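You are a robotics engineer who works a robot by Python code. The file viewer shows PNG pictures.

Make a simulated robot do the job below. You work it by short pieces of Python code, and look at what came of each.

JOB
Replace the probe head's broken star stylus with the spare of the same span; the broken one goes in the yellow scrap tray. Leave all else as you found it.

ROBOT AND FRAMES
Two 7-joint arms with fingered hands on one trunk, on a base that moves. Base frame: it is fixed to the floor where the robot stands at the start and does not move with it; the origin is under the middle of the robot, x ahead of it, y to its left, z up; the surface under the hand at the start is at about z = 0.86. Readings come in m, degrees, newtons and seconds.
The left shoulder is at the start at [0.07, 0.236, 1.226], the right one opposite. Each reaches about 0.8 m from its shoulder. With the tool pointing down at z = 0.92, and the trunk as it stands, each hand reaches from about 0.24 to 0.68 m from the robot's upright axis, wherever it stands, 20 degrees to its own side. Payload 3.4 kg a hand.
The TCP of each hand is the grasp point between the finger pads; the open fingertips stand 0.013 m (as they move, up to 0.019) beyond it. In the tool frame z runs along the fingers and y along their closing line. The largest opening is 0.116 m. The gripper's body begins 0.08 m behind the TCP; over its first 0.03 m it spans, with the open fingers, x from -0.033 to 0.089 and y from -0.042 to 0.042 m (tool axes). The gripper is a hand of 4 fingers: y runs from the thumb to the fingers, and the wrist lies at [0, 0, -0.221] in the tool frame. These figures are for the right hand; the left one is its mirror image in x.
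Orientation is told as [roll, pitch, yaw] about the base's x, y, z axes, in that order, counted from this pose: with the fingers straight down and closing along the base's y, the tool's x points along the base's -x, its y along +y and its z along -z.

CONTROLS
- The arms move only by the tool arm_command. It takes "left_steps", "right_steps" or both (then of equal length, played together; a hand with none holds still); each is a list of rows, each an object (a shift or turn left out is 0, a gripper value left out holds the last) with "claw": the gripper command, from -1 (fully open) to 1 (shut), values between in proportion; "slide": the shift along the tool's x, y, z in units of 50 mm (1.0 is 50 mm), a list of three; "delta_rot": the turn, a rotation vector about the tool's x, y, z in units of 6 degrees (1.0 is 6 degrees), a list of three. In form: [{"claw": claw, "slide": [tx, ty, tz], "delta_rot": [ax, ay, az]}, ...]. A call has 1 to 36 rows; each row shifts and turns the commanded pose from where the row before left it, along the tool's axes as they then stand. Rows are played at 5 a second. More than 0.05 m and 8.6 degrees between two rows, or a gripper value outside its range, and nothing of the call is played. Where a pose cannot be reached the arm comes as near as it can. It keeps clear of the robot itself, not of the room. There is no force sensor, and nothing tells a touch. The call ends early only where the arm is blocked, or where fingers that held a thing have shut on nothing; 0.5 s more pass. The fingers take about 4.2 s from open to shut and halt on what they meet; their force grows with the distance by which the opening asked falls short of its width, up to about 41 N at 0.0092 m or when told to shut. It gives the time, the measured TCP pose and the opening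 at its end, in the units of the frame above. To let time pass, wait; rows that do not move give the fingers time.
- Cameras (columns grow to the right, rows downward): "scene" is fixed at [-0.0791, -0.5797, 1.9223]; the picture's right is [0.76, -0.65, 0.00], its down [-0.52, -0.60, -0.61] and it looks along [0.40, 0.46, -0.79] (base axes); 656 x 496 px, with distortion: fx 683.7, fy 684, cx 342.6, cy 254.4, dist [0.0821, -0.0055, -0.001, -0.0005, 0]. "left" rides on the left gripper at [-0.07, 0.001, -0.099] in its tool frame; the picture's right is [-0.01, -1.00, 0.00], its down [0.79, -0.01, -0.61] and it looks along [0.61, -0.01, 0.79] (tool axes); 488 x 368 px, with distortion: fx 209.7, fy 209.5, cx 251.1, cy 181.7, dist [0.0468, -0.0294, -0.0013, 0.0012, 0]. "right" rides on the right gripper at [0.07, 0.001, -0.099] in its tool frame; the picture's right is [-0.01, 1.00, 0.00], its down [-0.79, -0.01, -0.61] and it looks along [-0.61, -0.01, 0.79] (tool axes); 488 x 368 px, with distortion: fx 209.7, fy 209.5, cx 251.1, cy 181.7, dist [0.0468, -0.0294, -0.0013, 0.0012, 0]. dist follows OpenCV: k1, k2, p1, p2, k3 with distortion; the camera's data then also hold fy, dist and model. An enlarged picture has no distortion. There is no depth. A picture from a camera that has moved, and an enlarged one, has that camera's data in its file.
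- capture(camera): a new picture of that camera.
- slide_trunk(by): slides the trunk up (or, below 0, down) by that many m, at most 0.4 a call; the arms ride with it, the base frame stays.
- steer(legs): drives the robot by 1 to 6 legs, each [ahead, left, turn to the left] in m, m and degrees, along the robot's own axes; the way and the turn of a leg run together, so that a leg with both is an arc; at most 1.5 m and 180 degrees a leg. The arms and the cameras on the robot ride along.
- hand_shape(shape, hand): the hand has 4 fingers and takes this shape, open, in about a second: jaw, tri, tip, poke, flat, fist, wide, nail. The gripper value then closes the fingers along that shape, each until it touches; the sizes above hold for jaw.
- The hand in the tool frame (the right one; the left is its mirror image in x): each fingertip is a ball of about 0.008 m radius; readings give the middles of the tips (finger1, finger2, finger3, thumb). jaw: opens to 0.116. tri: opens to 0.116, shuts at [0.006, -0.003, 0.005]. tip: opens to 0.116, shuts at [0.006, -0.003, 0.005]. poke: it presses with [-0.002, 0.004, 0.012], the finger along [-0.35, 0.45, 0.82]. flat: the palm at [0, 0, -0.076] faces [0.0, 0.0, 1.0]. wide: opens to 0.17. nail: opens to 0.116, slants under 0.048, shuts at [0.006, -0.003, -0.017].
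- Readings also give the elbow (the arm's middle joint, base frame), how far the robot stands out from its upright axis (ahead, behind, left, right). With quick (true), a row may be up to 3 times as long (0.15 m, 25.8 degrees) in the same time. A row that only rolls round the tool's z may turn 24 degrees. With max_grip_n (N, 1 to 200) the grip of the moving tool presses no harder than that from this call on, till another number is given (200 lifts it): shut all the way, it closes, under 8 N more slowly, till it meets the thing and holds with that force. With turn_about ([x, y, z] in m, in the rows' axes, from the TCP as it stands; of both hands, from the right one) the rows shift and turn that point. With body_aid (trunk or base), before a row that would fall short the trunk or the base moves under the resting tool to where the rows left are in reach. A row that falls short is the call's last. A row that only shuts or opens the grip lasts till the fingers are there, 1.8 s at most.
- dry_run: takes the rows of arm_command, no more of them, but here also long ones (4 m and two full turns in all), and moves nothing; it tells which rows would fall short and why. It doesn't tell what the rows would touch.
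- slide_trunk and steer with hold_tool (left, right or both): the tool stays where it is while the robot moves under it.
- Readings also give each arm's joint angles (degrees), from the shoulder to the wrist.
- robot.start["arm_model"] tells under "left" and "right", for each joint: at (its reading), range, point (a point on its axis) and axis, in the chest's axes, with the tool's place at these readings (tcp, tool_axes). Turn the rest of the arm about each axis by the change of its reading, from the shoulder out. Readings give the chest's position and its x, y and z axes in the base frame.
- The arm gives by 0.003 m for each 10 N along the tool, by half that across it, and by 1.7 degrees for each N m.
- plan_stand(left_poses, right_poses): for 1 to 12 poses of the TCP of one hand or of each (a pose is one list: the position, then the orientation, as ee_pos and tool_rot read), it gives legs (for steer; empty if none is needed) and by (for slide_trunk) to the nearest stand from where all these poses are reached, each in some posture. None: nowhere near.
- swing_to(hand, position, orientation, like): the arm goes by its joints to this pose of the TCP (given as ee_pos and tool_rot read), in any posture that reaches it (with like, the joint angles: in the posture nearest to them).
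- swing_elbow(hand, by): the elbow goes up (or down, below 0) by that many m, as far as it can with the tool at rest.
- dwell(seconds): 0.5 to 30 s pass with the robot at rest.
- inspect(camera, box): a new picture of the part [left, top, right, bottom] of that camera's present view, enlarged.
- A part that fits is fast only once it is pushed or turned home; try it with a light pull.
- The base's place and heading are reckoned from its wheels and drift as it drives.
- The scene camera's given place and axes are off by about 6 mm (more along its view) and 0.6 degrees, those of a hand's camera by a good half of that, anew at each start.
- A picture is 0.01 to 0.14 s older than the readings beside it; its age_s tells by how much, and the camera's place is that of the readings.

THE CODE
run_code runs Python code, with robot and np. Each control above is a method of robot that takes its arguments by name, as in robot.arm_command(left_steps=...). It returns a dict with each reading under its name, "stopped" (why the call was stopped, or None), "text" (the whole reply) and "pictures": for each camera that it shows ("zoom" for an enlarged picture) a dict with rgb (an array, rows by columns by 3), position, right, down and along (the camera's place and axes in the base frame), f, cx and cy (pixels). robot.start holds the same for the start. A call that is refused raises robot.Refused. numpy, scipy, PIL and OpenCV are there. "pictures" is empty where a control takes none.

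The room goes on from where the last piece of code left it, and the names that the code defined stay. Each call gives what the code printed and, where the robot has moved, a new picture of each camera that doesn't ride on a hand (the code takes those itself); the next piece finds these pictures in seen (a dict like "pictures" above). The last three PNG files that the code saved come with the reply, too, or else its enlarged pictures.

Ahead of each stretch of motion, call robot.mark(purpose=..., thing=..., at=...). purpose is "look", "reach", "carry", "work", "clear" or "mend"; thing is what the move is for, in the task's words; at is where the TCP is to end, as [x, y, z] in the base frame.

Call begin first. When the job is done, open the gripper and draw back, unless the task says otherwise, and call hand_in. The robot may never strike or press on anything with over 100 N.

Request:
begin()

```text
The code runs in /workdir/runs/start0.
t: 0.0
left_ee_pos: [0.3895, 0.1334, 1.2104]
left_tool_rot: [0.0, 0.0, 0.1]
left_opening: 0.1161
left_shape: jaw
left_fingertips: [[-0.0189, 0.0655, 0.0049], [0.0189, 0.0665, 0.0059], [0.0193, -0.0663, 0.0045], [-0.0193, -0.0666, 0.0053]]
left_joint angles: [111.6, 40.7, -76.7, 106.9, -65.1, 110.2, -17.3]
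left_elbow: [0.2762, 0.3918, 1.3152]
right_ee_pos: [0.5268, -0.2187, 1.1895]
right_tool_rot: [0.0, 0.0, 0.0]
right_opening: 0.1159
right_shape: jaw
right_fingertips: [[0.0195, 0.0657, 0.005], [-0.0187, 0.0654, 0.0046], [-0.0196, -0.0656, 0.0057], [0.0184, -0.0652, 0.0046]]
right_joint angles: [106.4, 37.9, -80.6, 76.4, -81.4, 111.7, 131.2]
right_elbow: [0.2906, -0.3807, 1.2999]
trunk travel left (down, up): [-0.733, 0.207]
robot x, y, heading: [0.0023, 0.0013, -0.3]
stands out: [0.576, 0.263, 0.461, 0.451]
chest position: [0.0037, -0.0008, 1.2258]
chest axes: [[1.0, 0.0, -0.003], [0.0, 1.0, 0.0002], [0.003, -0.0002, 1.0]]
at 0 s; pictures: scene
```

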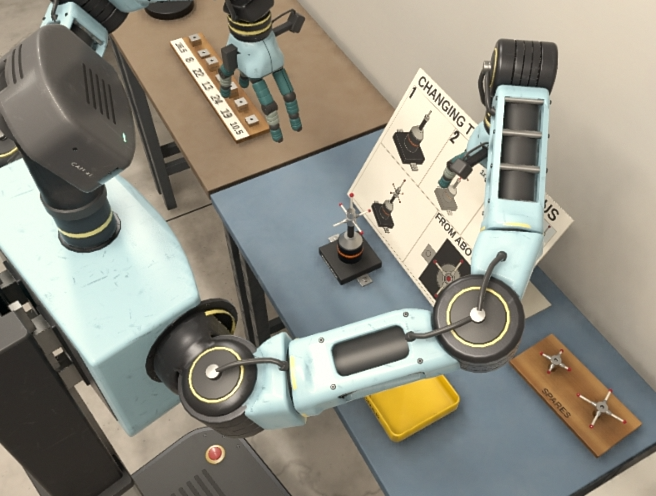

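```python
from PIL import Image
import os
def sv(p,name,scale=1):
    im=Image.fromarray(p['rgb'])
    if scale!=1: im=im.resize((int(im.width*scale),int(im.height*scale)),Image.LANCZOS)
    im.save(name)
print(robot.start.keys())
r=robot.capture(camera='right'); PR0=r['pictures']['right']; sv(PR0,'r.png',2)
r=robot.capture(camera='left'); PL0=r['pictures']['left']; sv(PL0,'l.png',2)
r=robot.inspect(camera='scene',box=[300,180,410,300]); Z0=r['pictures']['zoom']; sv(Z0,'z.png')
print({k:v for k,v in Z0.items() if k!='rgb'}, Z0['rgb'].shape)
print({k:v for k,v in PR0.items() if k!='rgb'})
print(r['text'])
```

```text
dict_keys(['stopped', 'text', 't', 'left_ee_pos', 'left_tool_rot', 'left_opening', 'left_shape', 'left_fingertips', 'left_joint angles', 'left_elbow', 'right_ee_pos', 'right_tool_rot', 'right_opening', 'right_shape', 'right_fingertips', 'right_joint angles', 'right_elbow', 'trunk travel left (down, up)', 'robot x, y, heading', 'stands out', 'chest position', 'chest axes', 'pictures', 'arm_model'])
{'position': array([-0.0791, -0.5797,  1.9223]), 'right': array([ 0.7557, -0.6549,  0.    ]), 'down': array([-0.5169, -0.5965, -0.614 ]), 'along': array([ 0.4021,  0.464 , -0.7893]), 'f': 2863.4, 'cx': 276.0, 'cy': 310.9, 'age_s': 0.034} (502, 656, 3)
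{'position': array([ 0.4557, -0.2175,  1.2885]), 'right': array([ 0.0093,  1.    , -0.0013]), 'down': array([ 0.7947, -0.0066,  0.607 ]), 'along': array([ 0.6069, -0.0066, -0.7947]), 'f': 209.7, 'cx': 251.1, 'cy': 181.7, 'fy': 209.5, 'dist': array([ 0.0468, -0.0294, -0.0013,  0.0012,  0.    ]), 'model': 'radial', 'age_s': 0.049}
4.19 times; it has an f, cx and cy of its own
at 0 s; pictures: r.png, l.png, z.png
```

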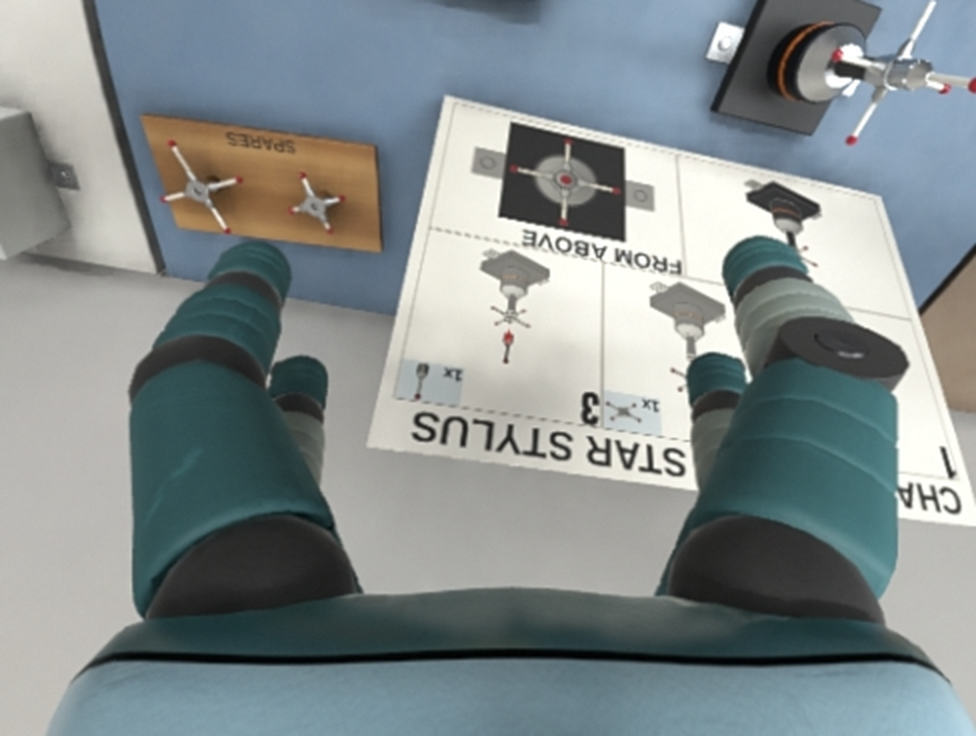

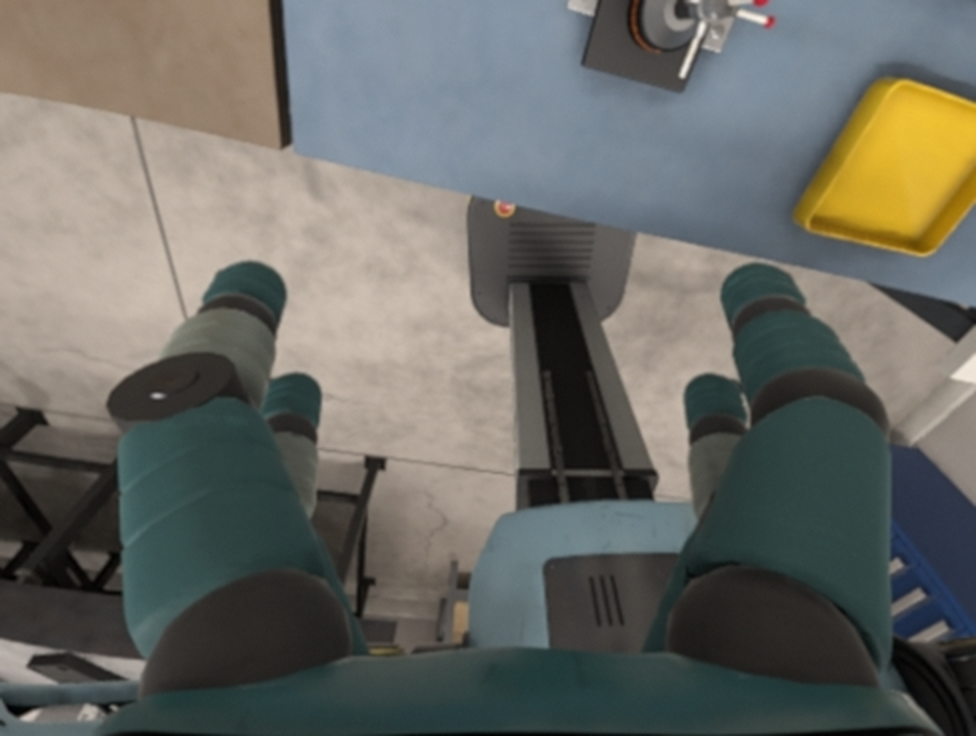

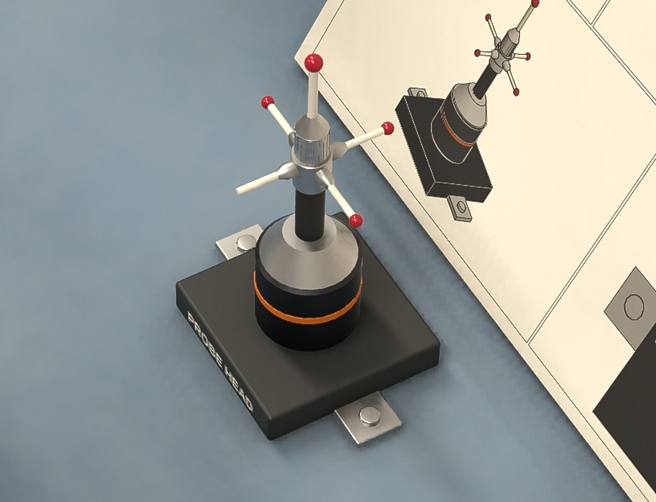

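```python
def insp(cam,box,name,rot=0,scale=1):
    r=robot.inspect(camera=cam,box=box); p=r['pictures']['zoom']
    im=Image.fromarray(p['rgb'])
    if scale!=1: im=im.resize((int(im.width*scale),int(im.height*scale)),Image.LANCZOS)
    if rot: im=im.rotate(rot,expand=True)
    im.save(name); return p
A=insp('right',[180,40,488,270],'a.png',180,2)
B=insp('scene',[345,60,505,250],'b.png',0,1.5)
C=insp('right',[185,110,305,225],'c.png',180,2)
```

```text
at 0 s; pictures: a.png, b.png, c.png
```

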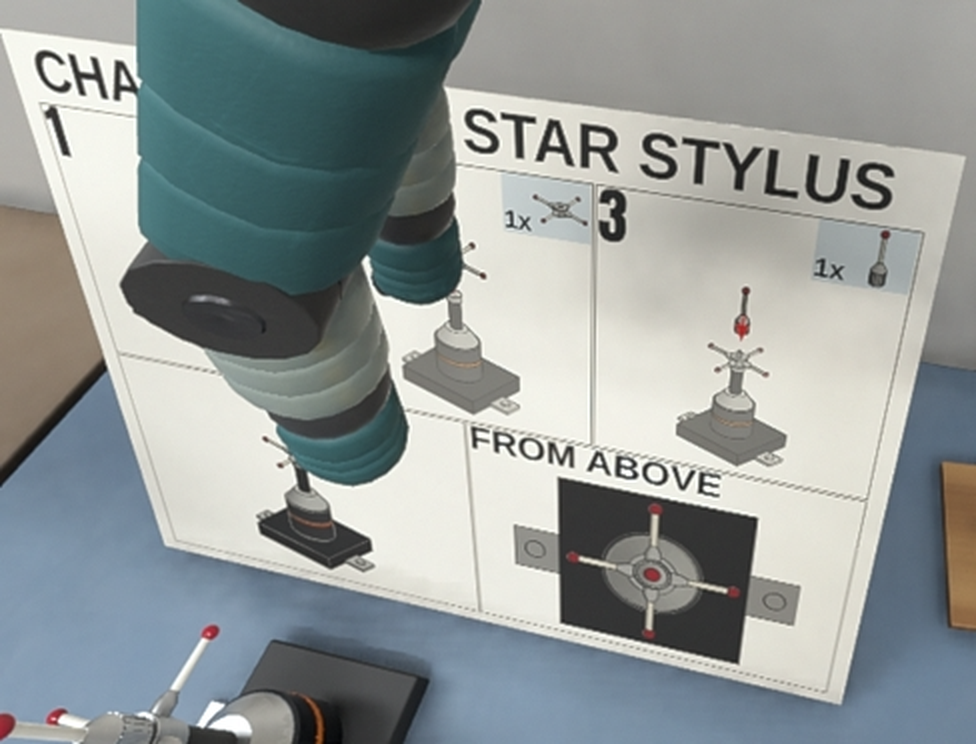

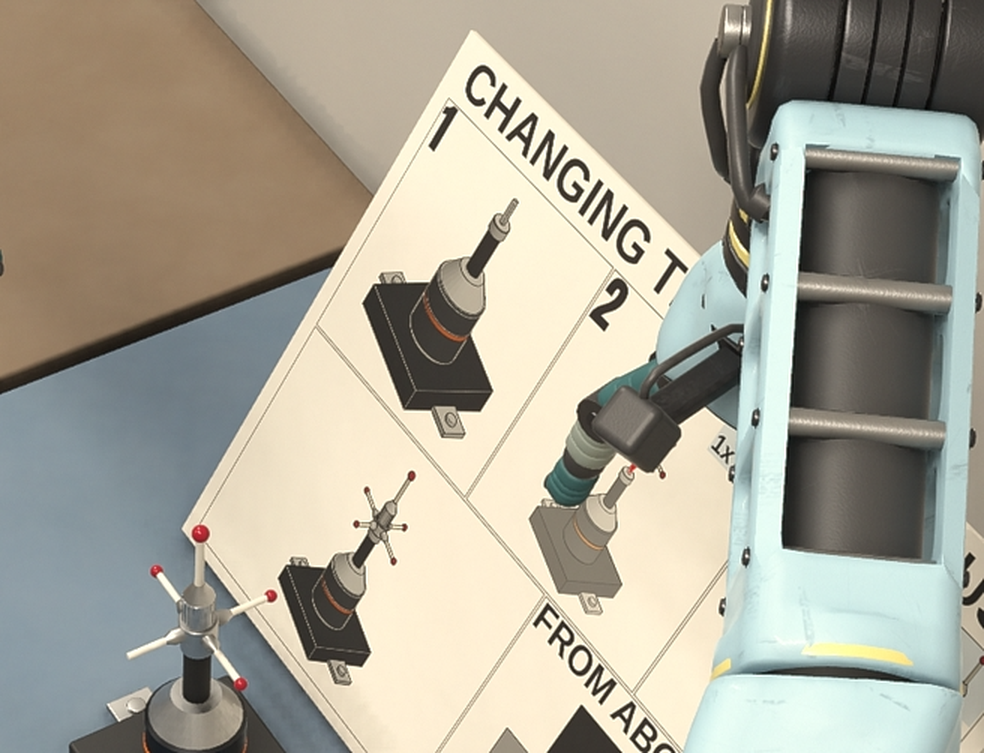

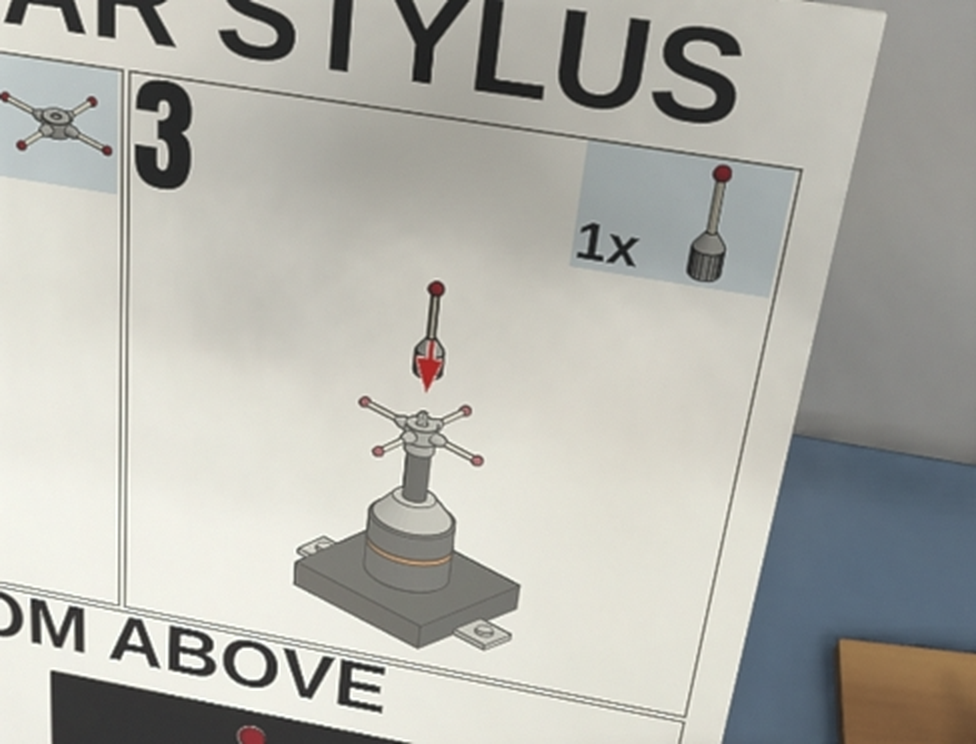

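```python
S1=insp('scene',[325,188,380,243],'a.png',0,1.5)
S2=insp('scene',[520,330,640,450],'b.png',0,1.5)
S3=insp('scene',[385,100,445,175],'c.png',0,1.5)
for p in (S1,S2,S3): print({k:v for k,v in p.items() if k!='rgb'},p['rgb'].shape)
```

```text
{'position': array([-0.0791, -0.5797,  1.9223]), 'right': array([ 0.7557, -0.6549,  0.    ]), 'down': array([-0.5169, -0.5965, -0.614 ]), 'along': array([ 0.4021,  0.464 , -0.7893]), 'f': 6245.9, 'cx': 237.4, 'cy': 605.3, 'age_s': 0.034} (502, 656, 3)
{'position': array([-0.0791, -0.5797,  1.9223]), 'right': array([ 0.7557, -0.6549,  0.    ]), 'down': array([-0.5169, -0.5965, -0.614 ]), 'along': array([ 0.4021,  0.464 , -0.7893]), 'f': 2885.4, 'cx': -660.7, 'cy': -314.8, 'age_s': 0.034} (502, 656, 3)
{'position': array([-0.0791, -0.5797,  1.9223]), 'right': array([ 0.7557, -0.6549,  0.    ]), 'down': array([-0.5169, -0.5965, -0.614 ]), 'along': array([ 0.4021,  0.464 , -0.7893]), 'f': 4609.6, 'cx': -158.6, 'cy': 1035.1, 'age_s': 0.034} (502, 656, 3)
at 0 s; pictures: a.png, b.png, c.png
```

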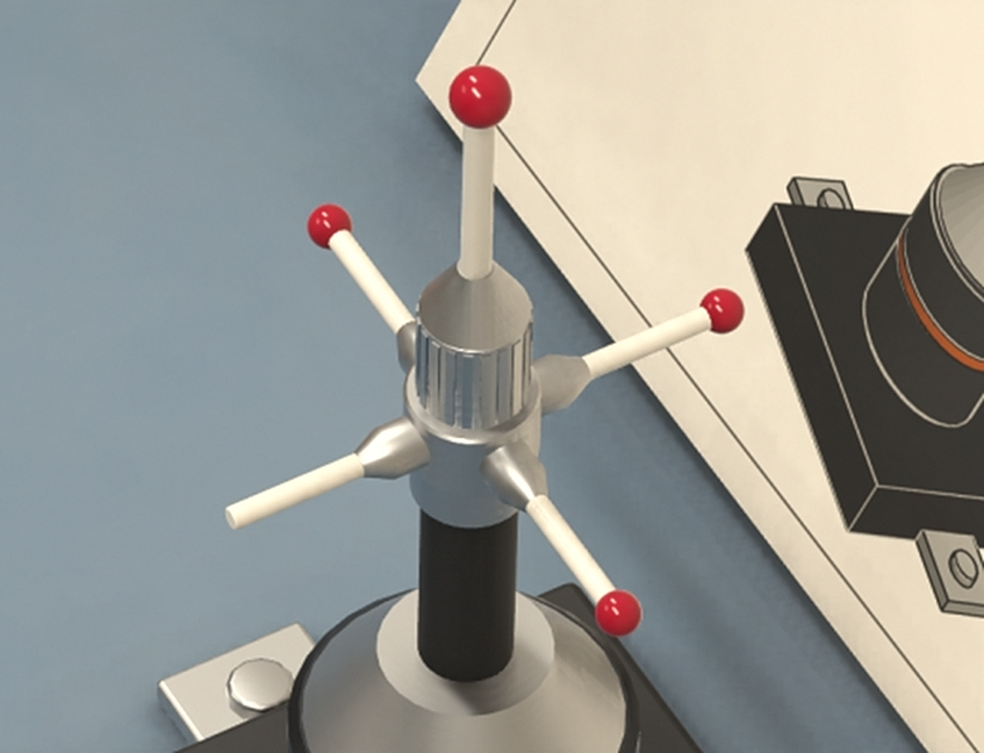

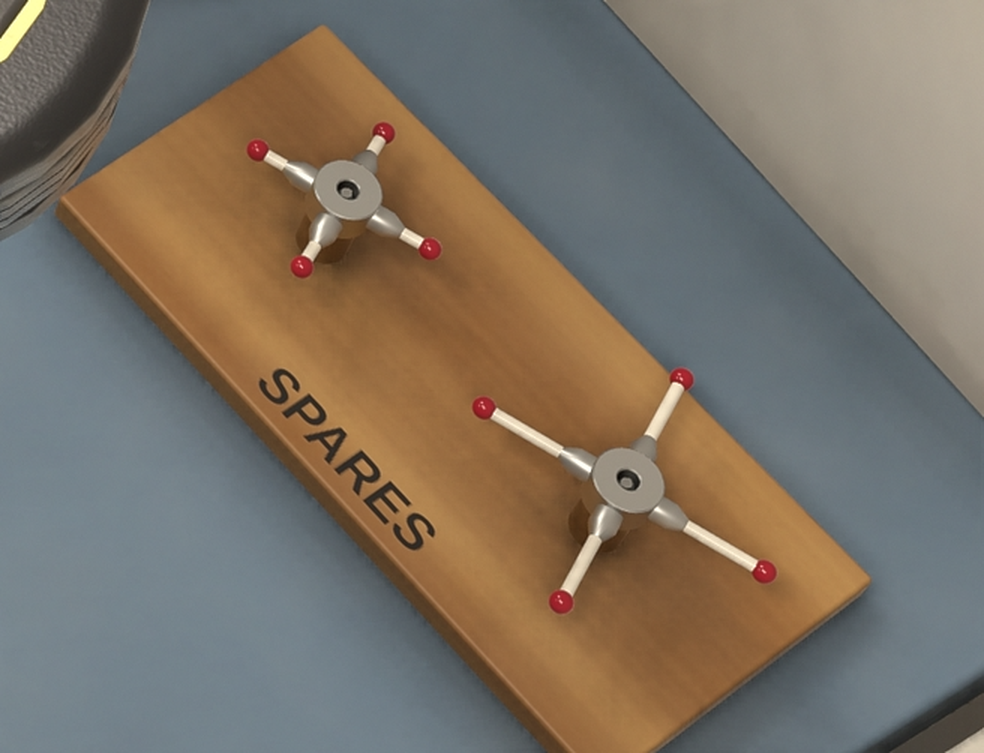

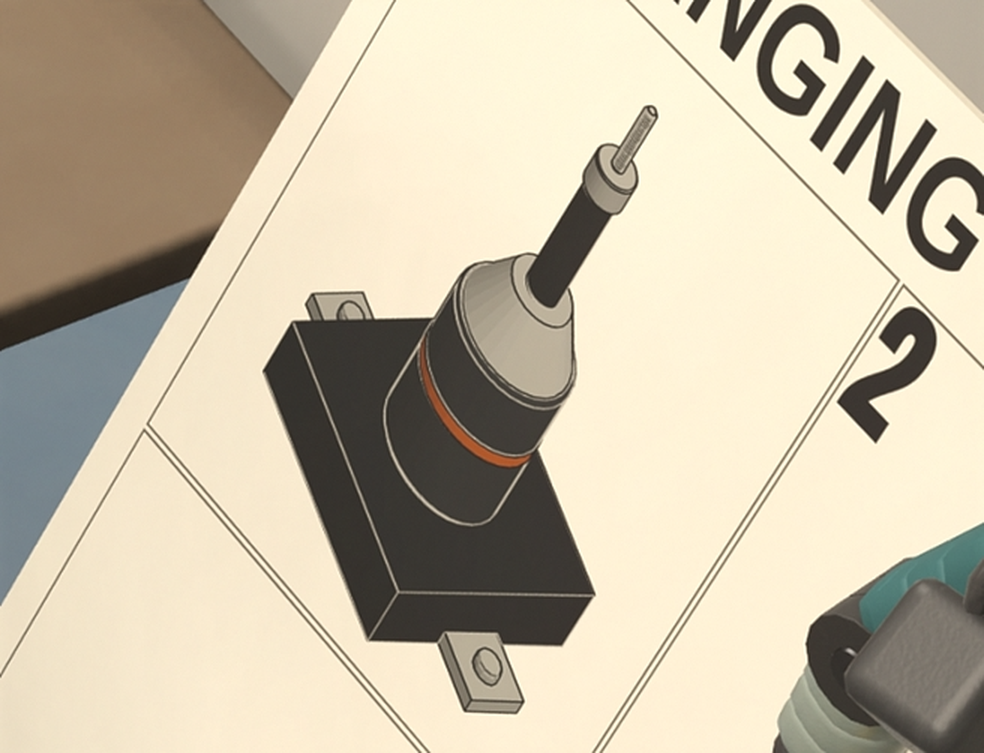

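```python
R1=insp('right',[390,0,488,80],'a.png',0,2)
R2=insp('right',[70,55,190,130],'b.png',0,2)
L1=insp('left',[290,0,400,60],'c.png',0,2)
for p in (R1,R2,L1): print({k:v for k,v in p.items() if k!='rgb'},p['rgb'].shape)
print(robot.start['arm_model'])
```

```text
{'position': array([ 0.4557, -0.2175,  1.2885]), 'right': array([ 0.0093,  1.    , -0.0013]), 'down': array([ 0.7947, -0.0066,  0.607 ]), 'along': array([ 0.6069, -0.0066, -0.7947]), 'f': 893.6, 'cx': -564.4, 'cy': 796.3, 'age_s': 0.049} (372, 488, 3)
{'position': array([ 0.4557, -0.2175,  1.2885]), 'right': array([ 0.0093,  1.    , -0.0013]), 'down': array([ 0.7947, -0.0066,  0.607 ]), 'along': array([ 0.6069, -0.0066, -0.7947]), 'f': 864.8, 'cx': 736.4, 'cy': 547.9, 'age_s': 0.049} (372, 488, 3)
{'position': array([0.4607, 0.135 , 1.3093]), 'right': array([ 1.040e-02, -9.999e-01, -1.000e-04]), 'down': array([-0.7944, -0.0082,  0.6073]), 'along': array([-0.6073, -0.0062, -0.7945]), 'f': 946.1, 'cx': -171.1, 'cy': 857.1, 'age_s': 0.032} (372, 488, 3)
{'left': {'at': [111.57, 40.73, -76.69, 106.89, -65.1, 110.25, -17.26], 'range': [[-66.0, 170.0], [-23.0, 147.0], [-147.0, 147.0], [2.0, 144.0], [-164.0, 164.0], [-115.0, 115.0], [-172.0, 172.0]], 'point': [[0.0663, 0.1694, 0.0003], [0.0663, 0.2363, 0.0002], [0.1241, 0.2898, 0.0233], [0.2733, 0.3936, 0.0899], [0.3239, 0.3185, 0.1351], [0.3813, 0.1337, 0.207], [0.3816, 0.1337, 0.152]], 'axis': [[0.0, -1.0, 0.0002], [-0.3703, 0.0002, 0.9289], [-0.7039, -0.6525, -0.2805], [0.4999, -0.1746, -0.8483], [-0.2783, 0.8951, -0.3482], [0.9544, 0.2985, 0.0046], [-0.0051, 0.0008, 1.0]], 'slides': [False, False, False, False, False, False, False], 'tcp': [0.3824, 0.1335, -0.0144], 'tool_axes': [[-1.0, -0.0018, -0.0051], [-0.0018, 1.0, -0.0008], [0.0051, -0.0008, -1.0]]}, 'right':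 {'at': [106.41, 37.86, -80.6, 76.38, -81.44, 111.69, 131.23], 'range': [[-66.0, 170.0], [-23.0, 147.0], [-147.0, 147.0], [2.0, 144.0], [-164.0, 164.0], [-115.0, 115.0], [-172.0, 172.0]], 'point': [[0.0663, -0.169, 0.0003], [0.0663, -0.2359, 0.0003], [0.1284, -0.2862, 0.0188], [0.2886, -0.3814, 0.0714], [0.3738, -0.3442, 0.1117], [0.5176, -0.2178, 0.1887], [0.5179, -0.2178, 0.1337]], 'axis': [[0.0, -1.0, 0.0002], [0.2853, -0.0002, -0.9584], [0.7567, -0.6136, 0.2254], [-0.3776, -0.1288, 0.917], [0.6968, 0.6126, 0.373], [-0.6592, 0.752, -0.0034], [0.005, -0.0002, -1.0]], 'slides': [False, False, False, False, False, False, False], 'tcp': [0.5187, -0.2178, -0.0327], 'tool_axes': [[-1.0, -0.0002, -0.005], [-0.0002, 1.0, -0.0002], [0.005, -0.0002, -1.0]]}}
at 0 s; pictures: a.png, b.png, c.png
```

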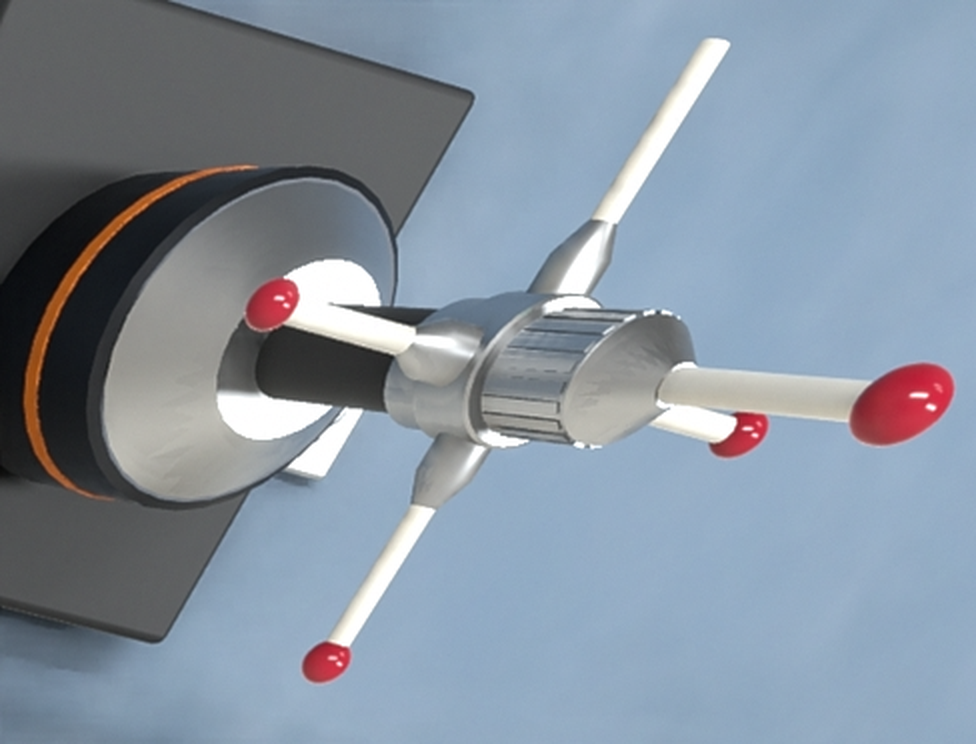

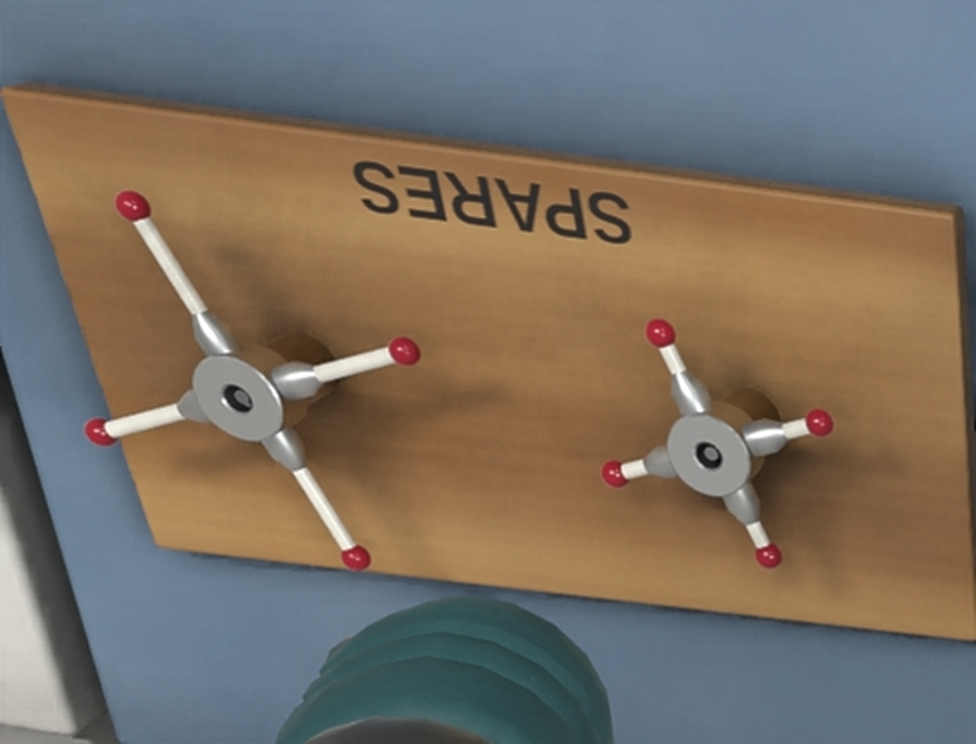

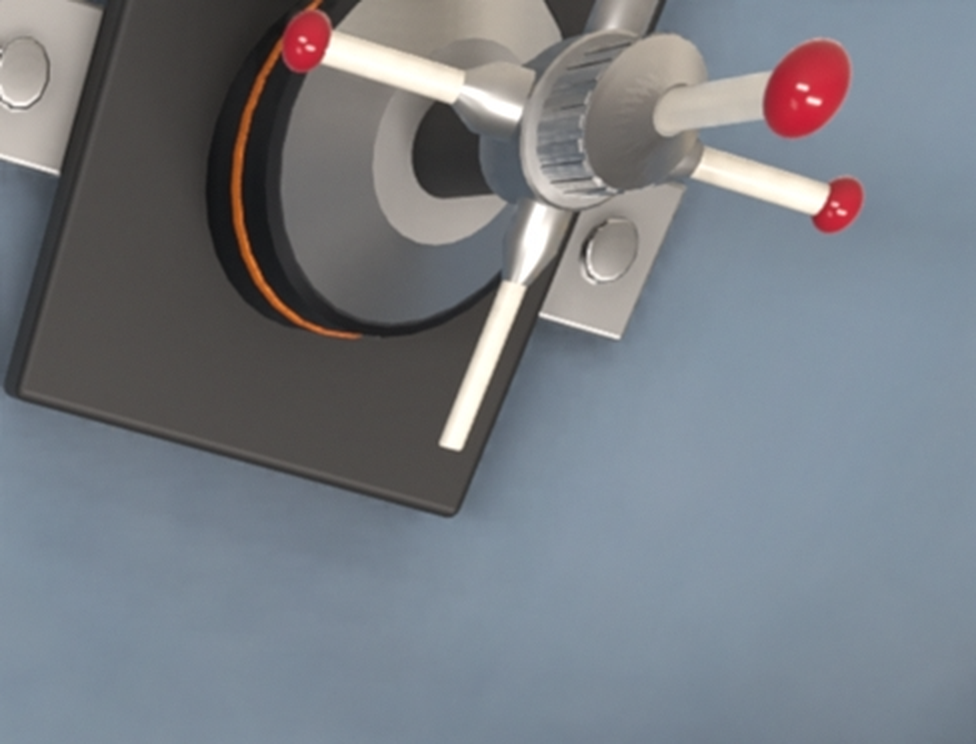

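```python
import cv2
from scipy import ndimage as ndi
from scipy.spatial.transform import Rotation as Rot
from scipy.optimize import least_squares
np.set_printoptions(precision=4,suppress=True,linewidth=150)
def camR(p):
    M=np.array([p['right'],p['down'],p['along']]).T
    U,_,Vt=np.linalg.svd(M); return U@Vt
def ray(p,u,v):
    if 'dist' in p and p.get('dist') is not None:
        K=np.array([[p['f'],0,p['cx']],[0,p.get('fy',p['f']),p['cy']],[0,0,1]])
        x,y=cv2.undistortPoints(np.array([[[u,v]]],float),K,np.array(p['dist'],float))[0,0]
    else: x,y=(u-p['cx'])/p['f'],(v-p['cy'])/p['f']
    d=camR(p)@np.array([x,y,1.]); return np.array(p['position'],float),d/np.linalg.norm(d)
def proj(p,X):
    X=np.atleast_2d(X); c=(X-p['position'])@camR(p)
    if 'dist' in p and p.get('dist') is not None:
        K=np.array([[p['f'],0,p['cx']],[0,p.get('fy',p['f']),p['cy']],[0,0,1]])
        return cv2.projectPoints(c,np.zeros(3),np.zeros(3),K,np.array(p['dist'],float))[0][:,0]
    return np.stack([p['cx']+p['f']*c[:,0]/c[:,2],p['cy']+p['f']*c[:,1]/c[:,2]],1)
def tri(rays):
    A=np.zeros((3,3));b=np.zeros(3)
    for o,d in rays:
        M=np.eye(3)-np.outer(d,d);A+=M;b+=M@o
    X=np.linalg.solve(A,b)
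    return X,[float(np.linalg.norm(np.cross(X-o,d))) for o,d in rays]
def onz(p,u,v,z):
    o,d=ray(p,u,v); return o+d*(z-o[2])/d[2]
def reds(p,minA=30):
    a=p['rgb'].astype(float); m=(a[...,0]>1.9*a[...,1])&(a[...,0]>1.5*a[...,2])&(a[...,0]>60)&(a[...,2]>0.75*a[...,1])
    m=ndi.binary_fill_holes(ndi.binary_closing(m,iterations=1))
    l,n=ndi.label(m);out=[]
    for i in range(1,n+1):
        k=(l==i)
        if k.sum()<minA: continue
        cs,_=cv2.findContours(k.astype(np.uint8),cv2.RETR_EXTERNAL,cv2.CHAIN_APPROX_NONE)
        h=cv2.convexHull(cs[0]); M=cv2.moments(h)
        if M['m00']>0: out.append((round(M['m10']/M['m00'],2),round(M['m01']/M['m00'],2),round(np.sqrt(M['m00']/np.pi)+.5,2)))
    return out
for n,p in dict(S1=S1,S2=S2,R1=R1,R2=R2,L1=L1).items(): print(n,reds(p))
insp('scene',[418,105,440,130],'a.png',0,1.5)
insp('right',[240,150,270,185],'b.png',180,2)
insp('right',[232,55,332,125],'c.png',180,2)
```

```text
S1 [(319.45, 63.98, np.float64(20.42)), (218.08, 149.52, np.float64(13.6)), (481.31, 206.27, np.float64(13.82)), (411.31, 408.52, np.float64(14.98))]
S2 [(255.88, 87.28, np.float64(6.52)), (171.4, 99.09, np.float64(6.95)), (286.38, 165.38, np.float64(7.34)), (200.99, 177.12, np.float64(7.43)), (454.45, 251.84, np.float64(7.07)), (322.15, 270.81, np.float64(7.46)), (509.61, 380.79, np.float64(7.88)), (373.45, 400.82, np.float64(8.14))]
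R1 [(135.88, 151.51, np.float64(12.13)), (451.19, 201.4, np.float64(21.42)), (370.34, 216.94, np.float64(11.28)), (162.77, 330.61, np.float64(10.51))]
R2 [(65.49, 102.48, np.float64(7.67)), (329.69, 166.0, np.float64(7.12)), (201.71, 175.28, np.float64(7.2)), (409.16, 210.72, np.float64(6.81)), (49.04, 215.79, np.float64(6.36)), (306.59, 236.74, np.float64(6.55)), (384.17, 277.62, np.float64(6.17)), (177.57, 278.9, np.float64(6.31))]
L1 [(151.81, 20.33, np.float64(13.78)), (402.71, 44.4, np.float64(21.9)), (419.18, 102.79, np.float64(11.92))]
at 0 s; pictures: a.png, b.png, c.png
```

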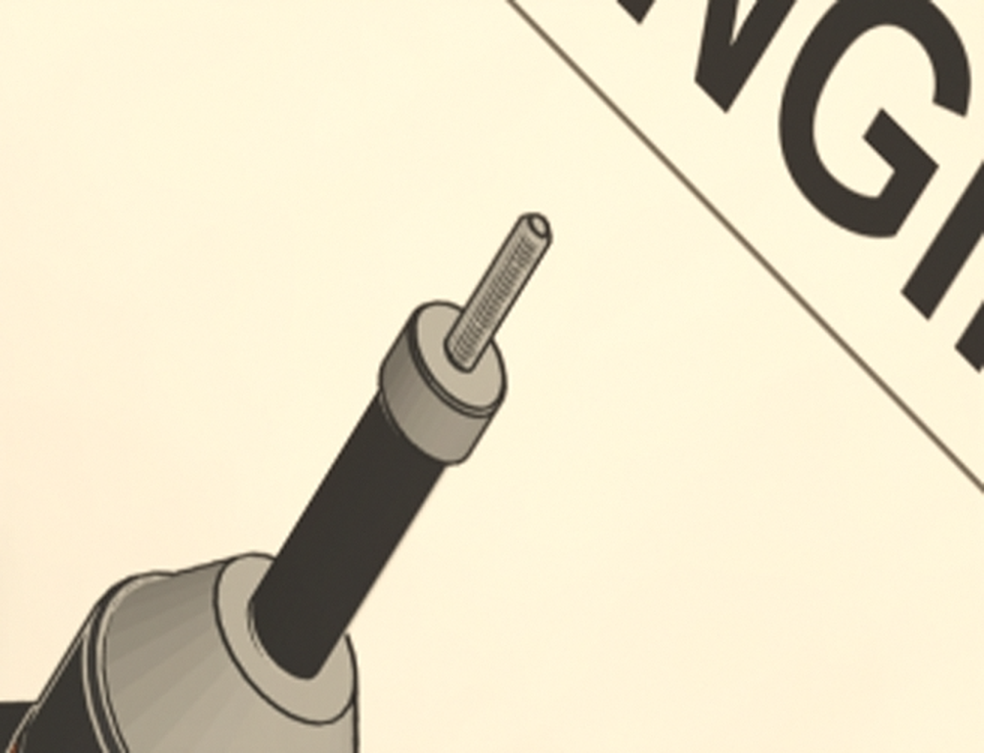

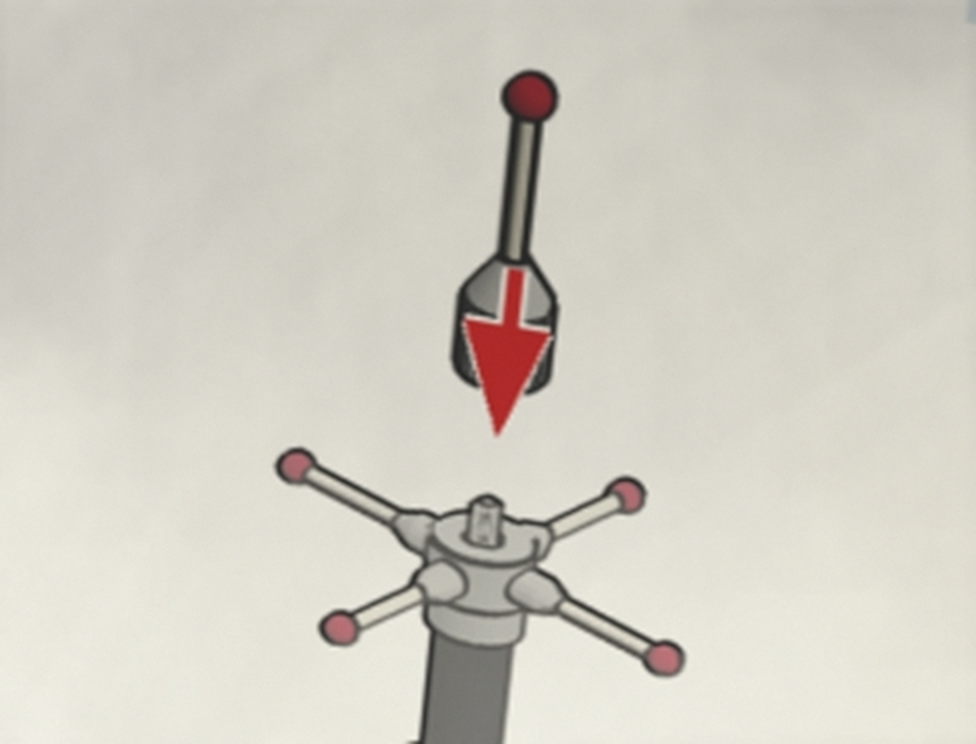

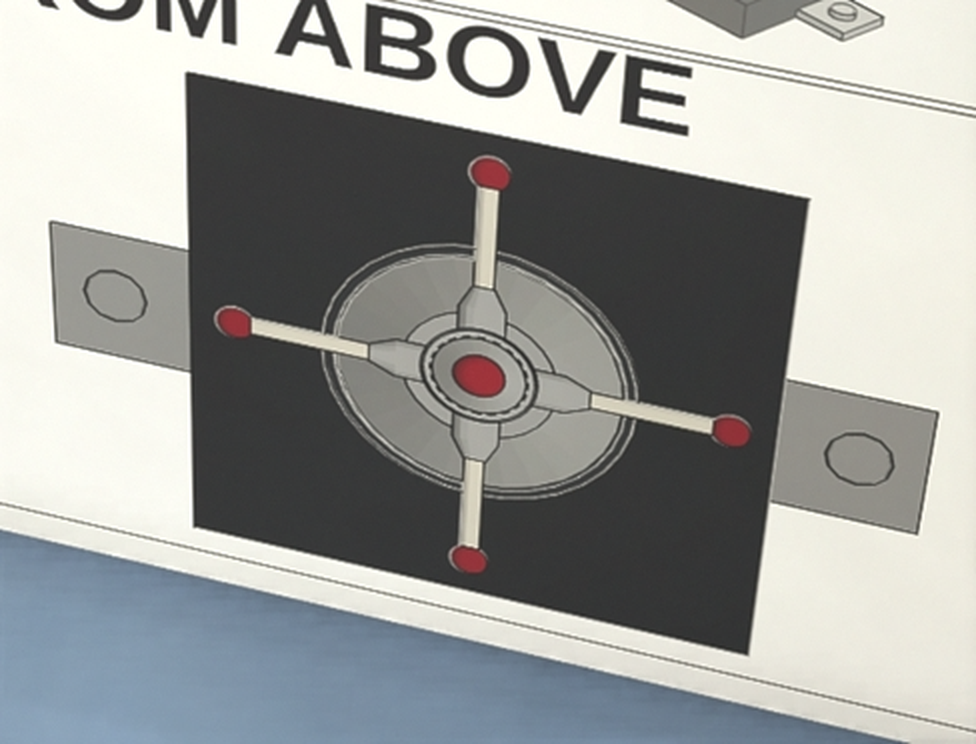

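```python
obs={'top':[(S1,319.45,63.98),(R1,451.19,201.4),(L1,402.71,44.4)],
 'yp':[(S1,219.0,150.3),(R1,369.0,216.5),(L1,152.8,20.5)],
 'xp':[(S1,480.8,206.5),(R1,162.77,330.61)],
 'ym':[(S1,411.31,408.3),(R1,135.88,151.51),(L1,418.6,102.3)],
 'a1':[(S2,454.45,251.84),(R2,177.57,278.9)],
 'a2':[(S2,322.15,270.81),(R2,201.71,175.28)],
 'a3':[(S2,373.45,400.82),(R2,65.49,102.48)],
 'a4':[(S2,509.61,380.79),(R2,49.04,215.79)],
 'b1':[(S2,255.88,87.28),(R2,384.17,277.62)],
 'b2':[(S2,171.4,99.09),(R2,409.16,210.72)],
 'b3':[(S2,200.99,177.12),(R2,329.69,166.0)],
 'b4':[(S2,286.38,165.38),(R2,306.59,236.74)]}
X={}
for k,o in obs.items():
    X[k],e=tri([ray(*a) for a in o]); print(k,X[k],np.round(e,4))
for a,b in (('yp','ym'),('a1','a3'),('a2','a4'),('b1','b3'),('b2','b4')):
    d=X[a]-X[b];print(a,b,np.linalg.norm(d),(X[a]+X[b])/2,np.degrees(np.arctan2(d[1],d[0])))
for k in ('top','yp','ym'):
    print(k,tri([ray(*a) for a in obs[k][1:]]),tri([ray(*a) for a in obs[k][:2]]))
insp('scene',[340,340,500,460],'a.png',0,1.5)
insp('scene',[130,0,330,150],'b.png',0,1.5)
```

```text
top [0.472  0.018  1.0446] [0.0094 0.0041 0.0066]
yp [0.4799 0.0558 0.982 ] [0.01   0.0042 0.0067]
xp [0.5165 0.0288 0.9572] [0.004 0.004]
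ym [ 0.464  -0.0195  0.9829] [0.0096 0.0041 0.0065]
a1 [ 0.5933 -0.4749  0.8963] [0.0036 0.0036]
a2 [ 0.5484 -0.4464  0.8955] [0.0041 0.0041]
a3 [ 0.5201 -0.4924  0.894 ] [0.004 0.004]
a4 [ 0.565  -0.521   0.8951] [0.0037 0.0037]
b1 [ 0.5925 -0.3786  0.8984] [0.004 0.004]
b2 [ 0.5631 -0.3599  0.8975] [0.0044 0.0044]
b3 [ 0.5449 -0.3899  0.896 ] [0.0043 0.0043]
b4 [ 0.5741 -0.4088  0.8971] [0.0041 0.0041]
yp ym 0.07703271209668468 [0.472  0.0182 0.9824] 78.07185577948854
a1 a3 0.07532723460492437 [ 0.5567 -0.4836  0.8952] 13.418171756036418
a2 a4 0.07637516508016191 [ 0.5567 -0.4837  0.8953] 102.57807516136997
b1 b3 0.04905826094706043 [ 0.5687 -0.3842  0.8972] 13.436967971282952
b2 b4 0.050089444714978996 [ 0.5686 -0.3843  0.8973] 102.74586557940454
top (array([0.4754, 0.0132, 1.0445]), [0.0016962757882413029, 0.001696275788241376]) (array([0.4762, 0.0358, 1.0243]), [0.0027790815255829514, 0.0027790815255828724])
yp (array([0.4834, 0.0511, 0.9819]), [0.0016213858230184103, 0.0016213858230183515]) (array([0.4848, 0.0754, 0.959 ]), [0.003381062431077358, 0.0033810624310774613])
ym (array([ 0.4675, -0.0239,  0.983 ]), [0.001653483791725268, 0.0016534837917253718]) (array([ 0.4667, -0.0062,  0.9632]), [0.004424360638859912, 0.004424360638859903])
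at 0 s; pictures: a.png, b.png
```

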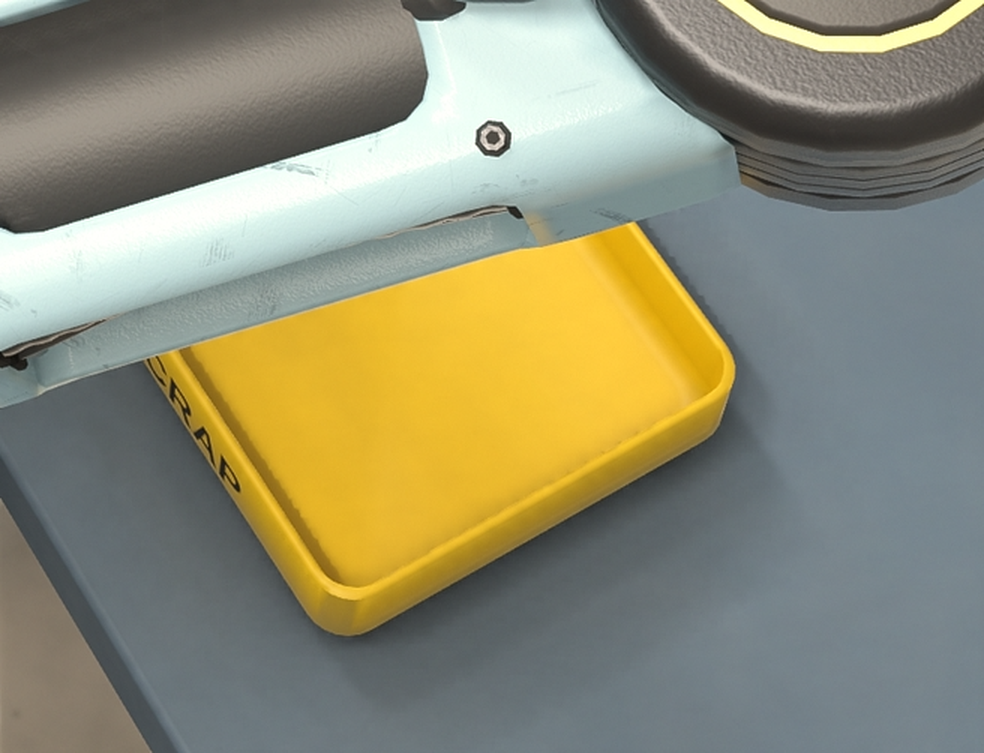

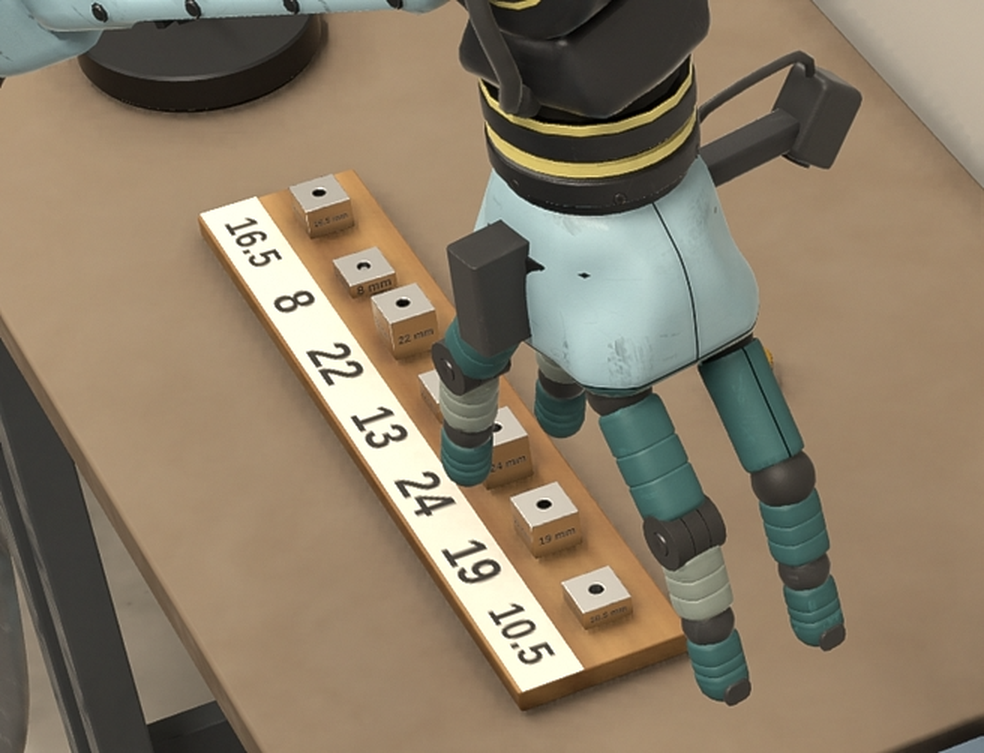

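```python
def tile(ps,name,cols=2,scale=1):
    ims=[p['rgb'] if isinstance(p,dict) else p for p in ps]
    h=max(i.shape[0] for i in ims);w=max(i.shape[1] for i in ims)
    rows=(len(ims)+cols-1)//cols
    T=np.zeros((h*rows,w*cols,3),np.uint8)
    for k,i in enumerate(ims): T[(k//cols)*h:(k//cols)*h+i.shape[0],(k%cols)*w:(k%cols)*w+i.shape[1]]=i
    im=Image.fromarray(T)
    if scale!=1: im=im.resize((int(im.width*scale),int(im.height*scale)),Image.LANCZOS)
    im.save(name)
def zz(cam,box): return robot.inspect(camera=cam,box=[int(round(b)) for b in box])['pictures']['zoom']
FL=[zz('left',b) for b in ([90,120,160,175],[350,120,420,175],[120,175,180,220],[328,175,388,220])]
FR=[zz('right',b) for b in ([90,110,160,165],[350,110,420,165],[120,168,180,213],[328,168,388,213])]
tile(FL,'a.png');tile(FR,'b.png')
insp('scene',[205,65,315,145],'c.png',0,1.5)
r=robot.plan_stand(right_poses=[[0.557,-0.484,0.90,0,0,58],[0.474,0.014,0.985,0,0,33],[0.557,-0.484,0.96,0,0,58]],left_poses=[[0.474,0.014,1.0,0,0,-150]])
print(r['text'])
r=robot.dry_run(left_steps=[{'slide':[-0.085/0.05,-0.12/0.05,0.14/0.05],'delta_rot':[0,0,150/6]}])
print({k:v for k,v in r.items()})
```

```text
legs: [[0.15, 0.0, 0.0]]
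by: 0.0
{'stopped': None, 'text': 'every row is in reach\nleft fingertips at the last pose, as now bent (base frame): [[0.49, -0.053, 1.065], [0.523, -0.034, 1.065], [0.457, 0.08, 1.065], [0.424, 0.061, 1.065]]', 'every row is in reach': '', 'left fingertips at the last pose, as now bent (base frame)': [[0.49, -0.053, 1.065], [0.523, -0.034, 1.065], [0.457, 0.08, 1.065], [0.424, 0.061, 1.065]], 'pictures': {}}
at 0 s; pictures: scene, a.png, b.png, c.png
```

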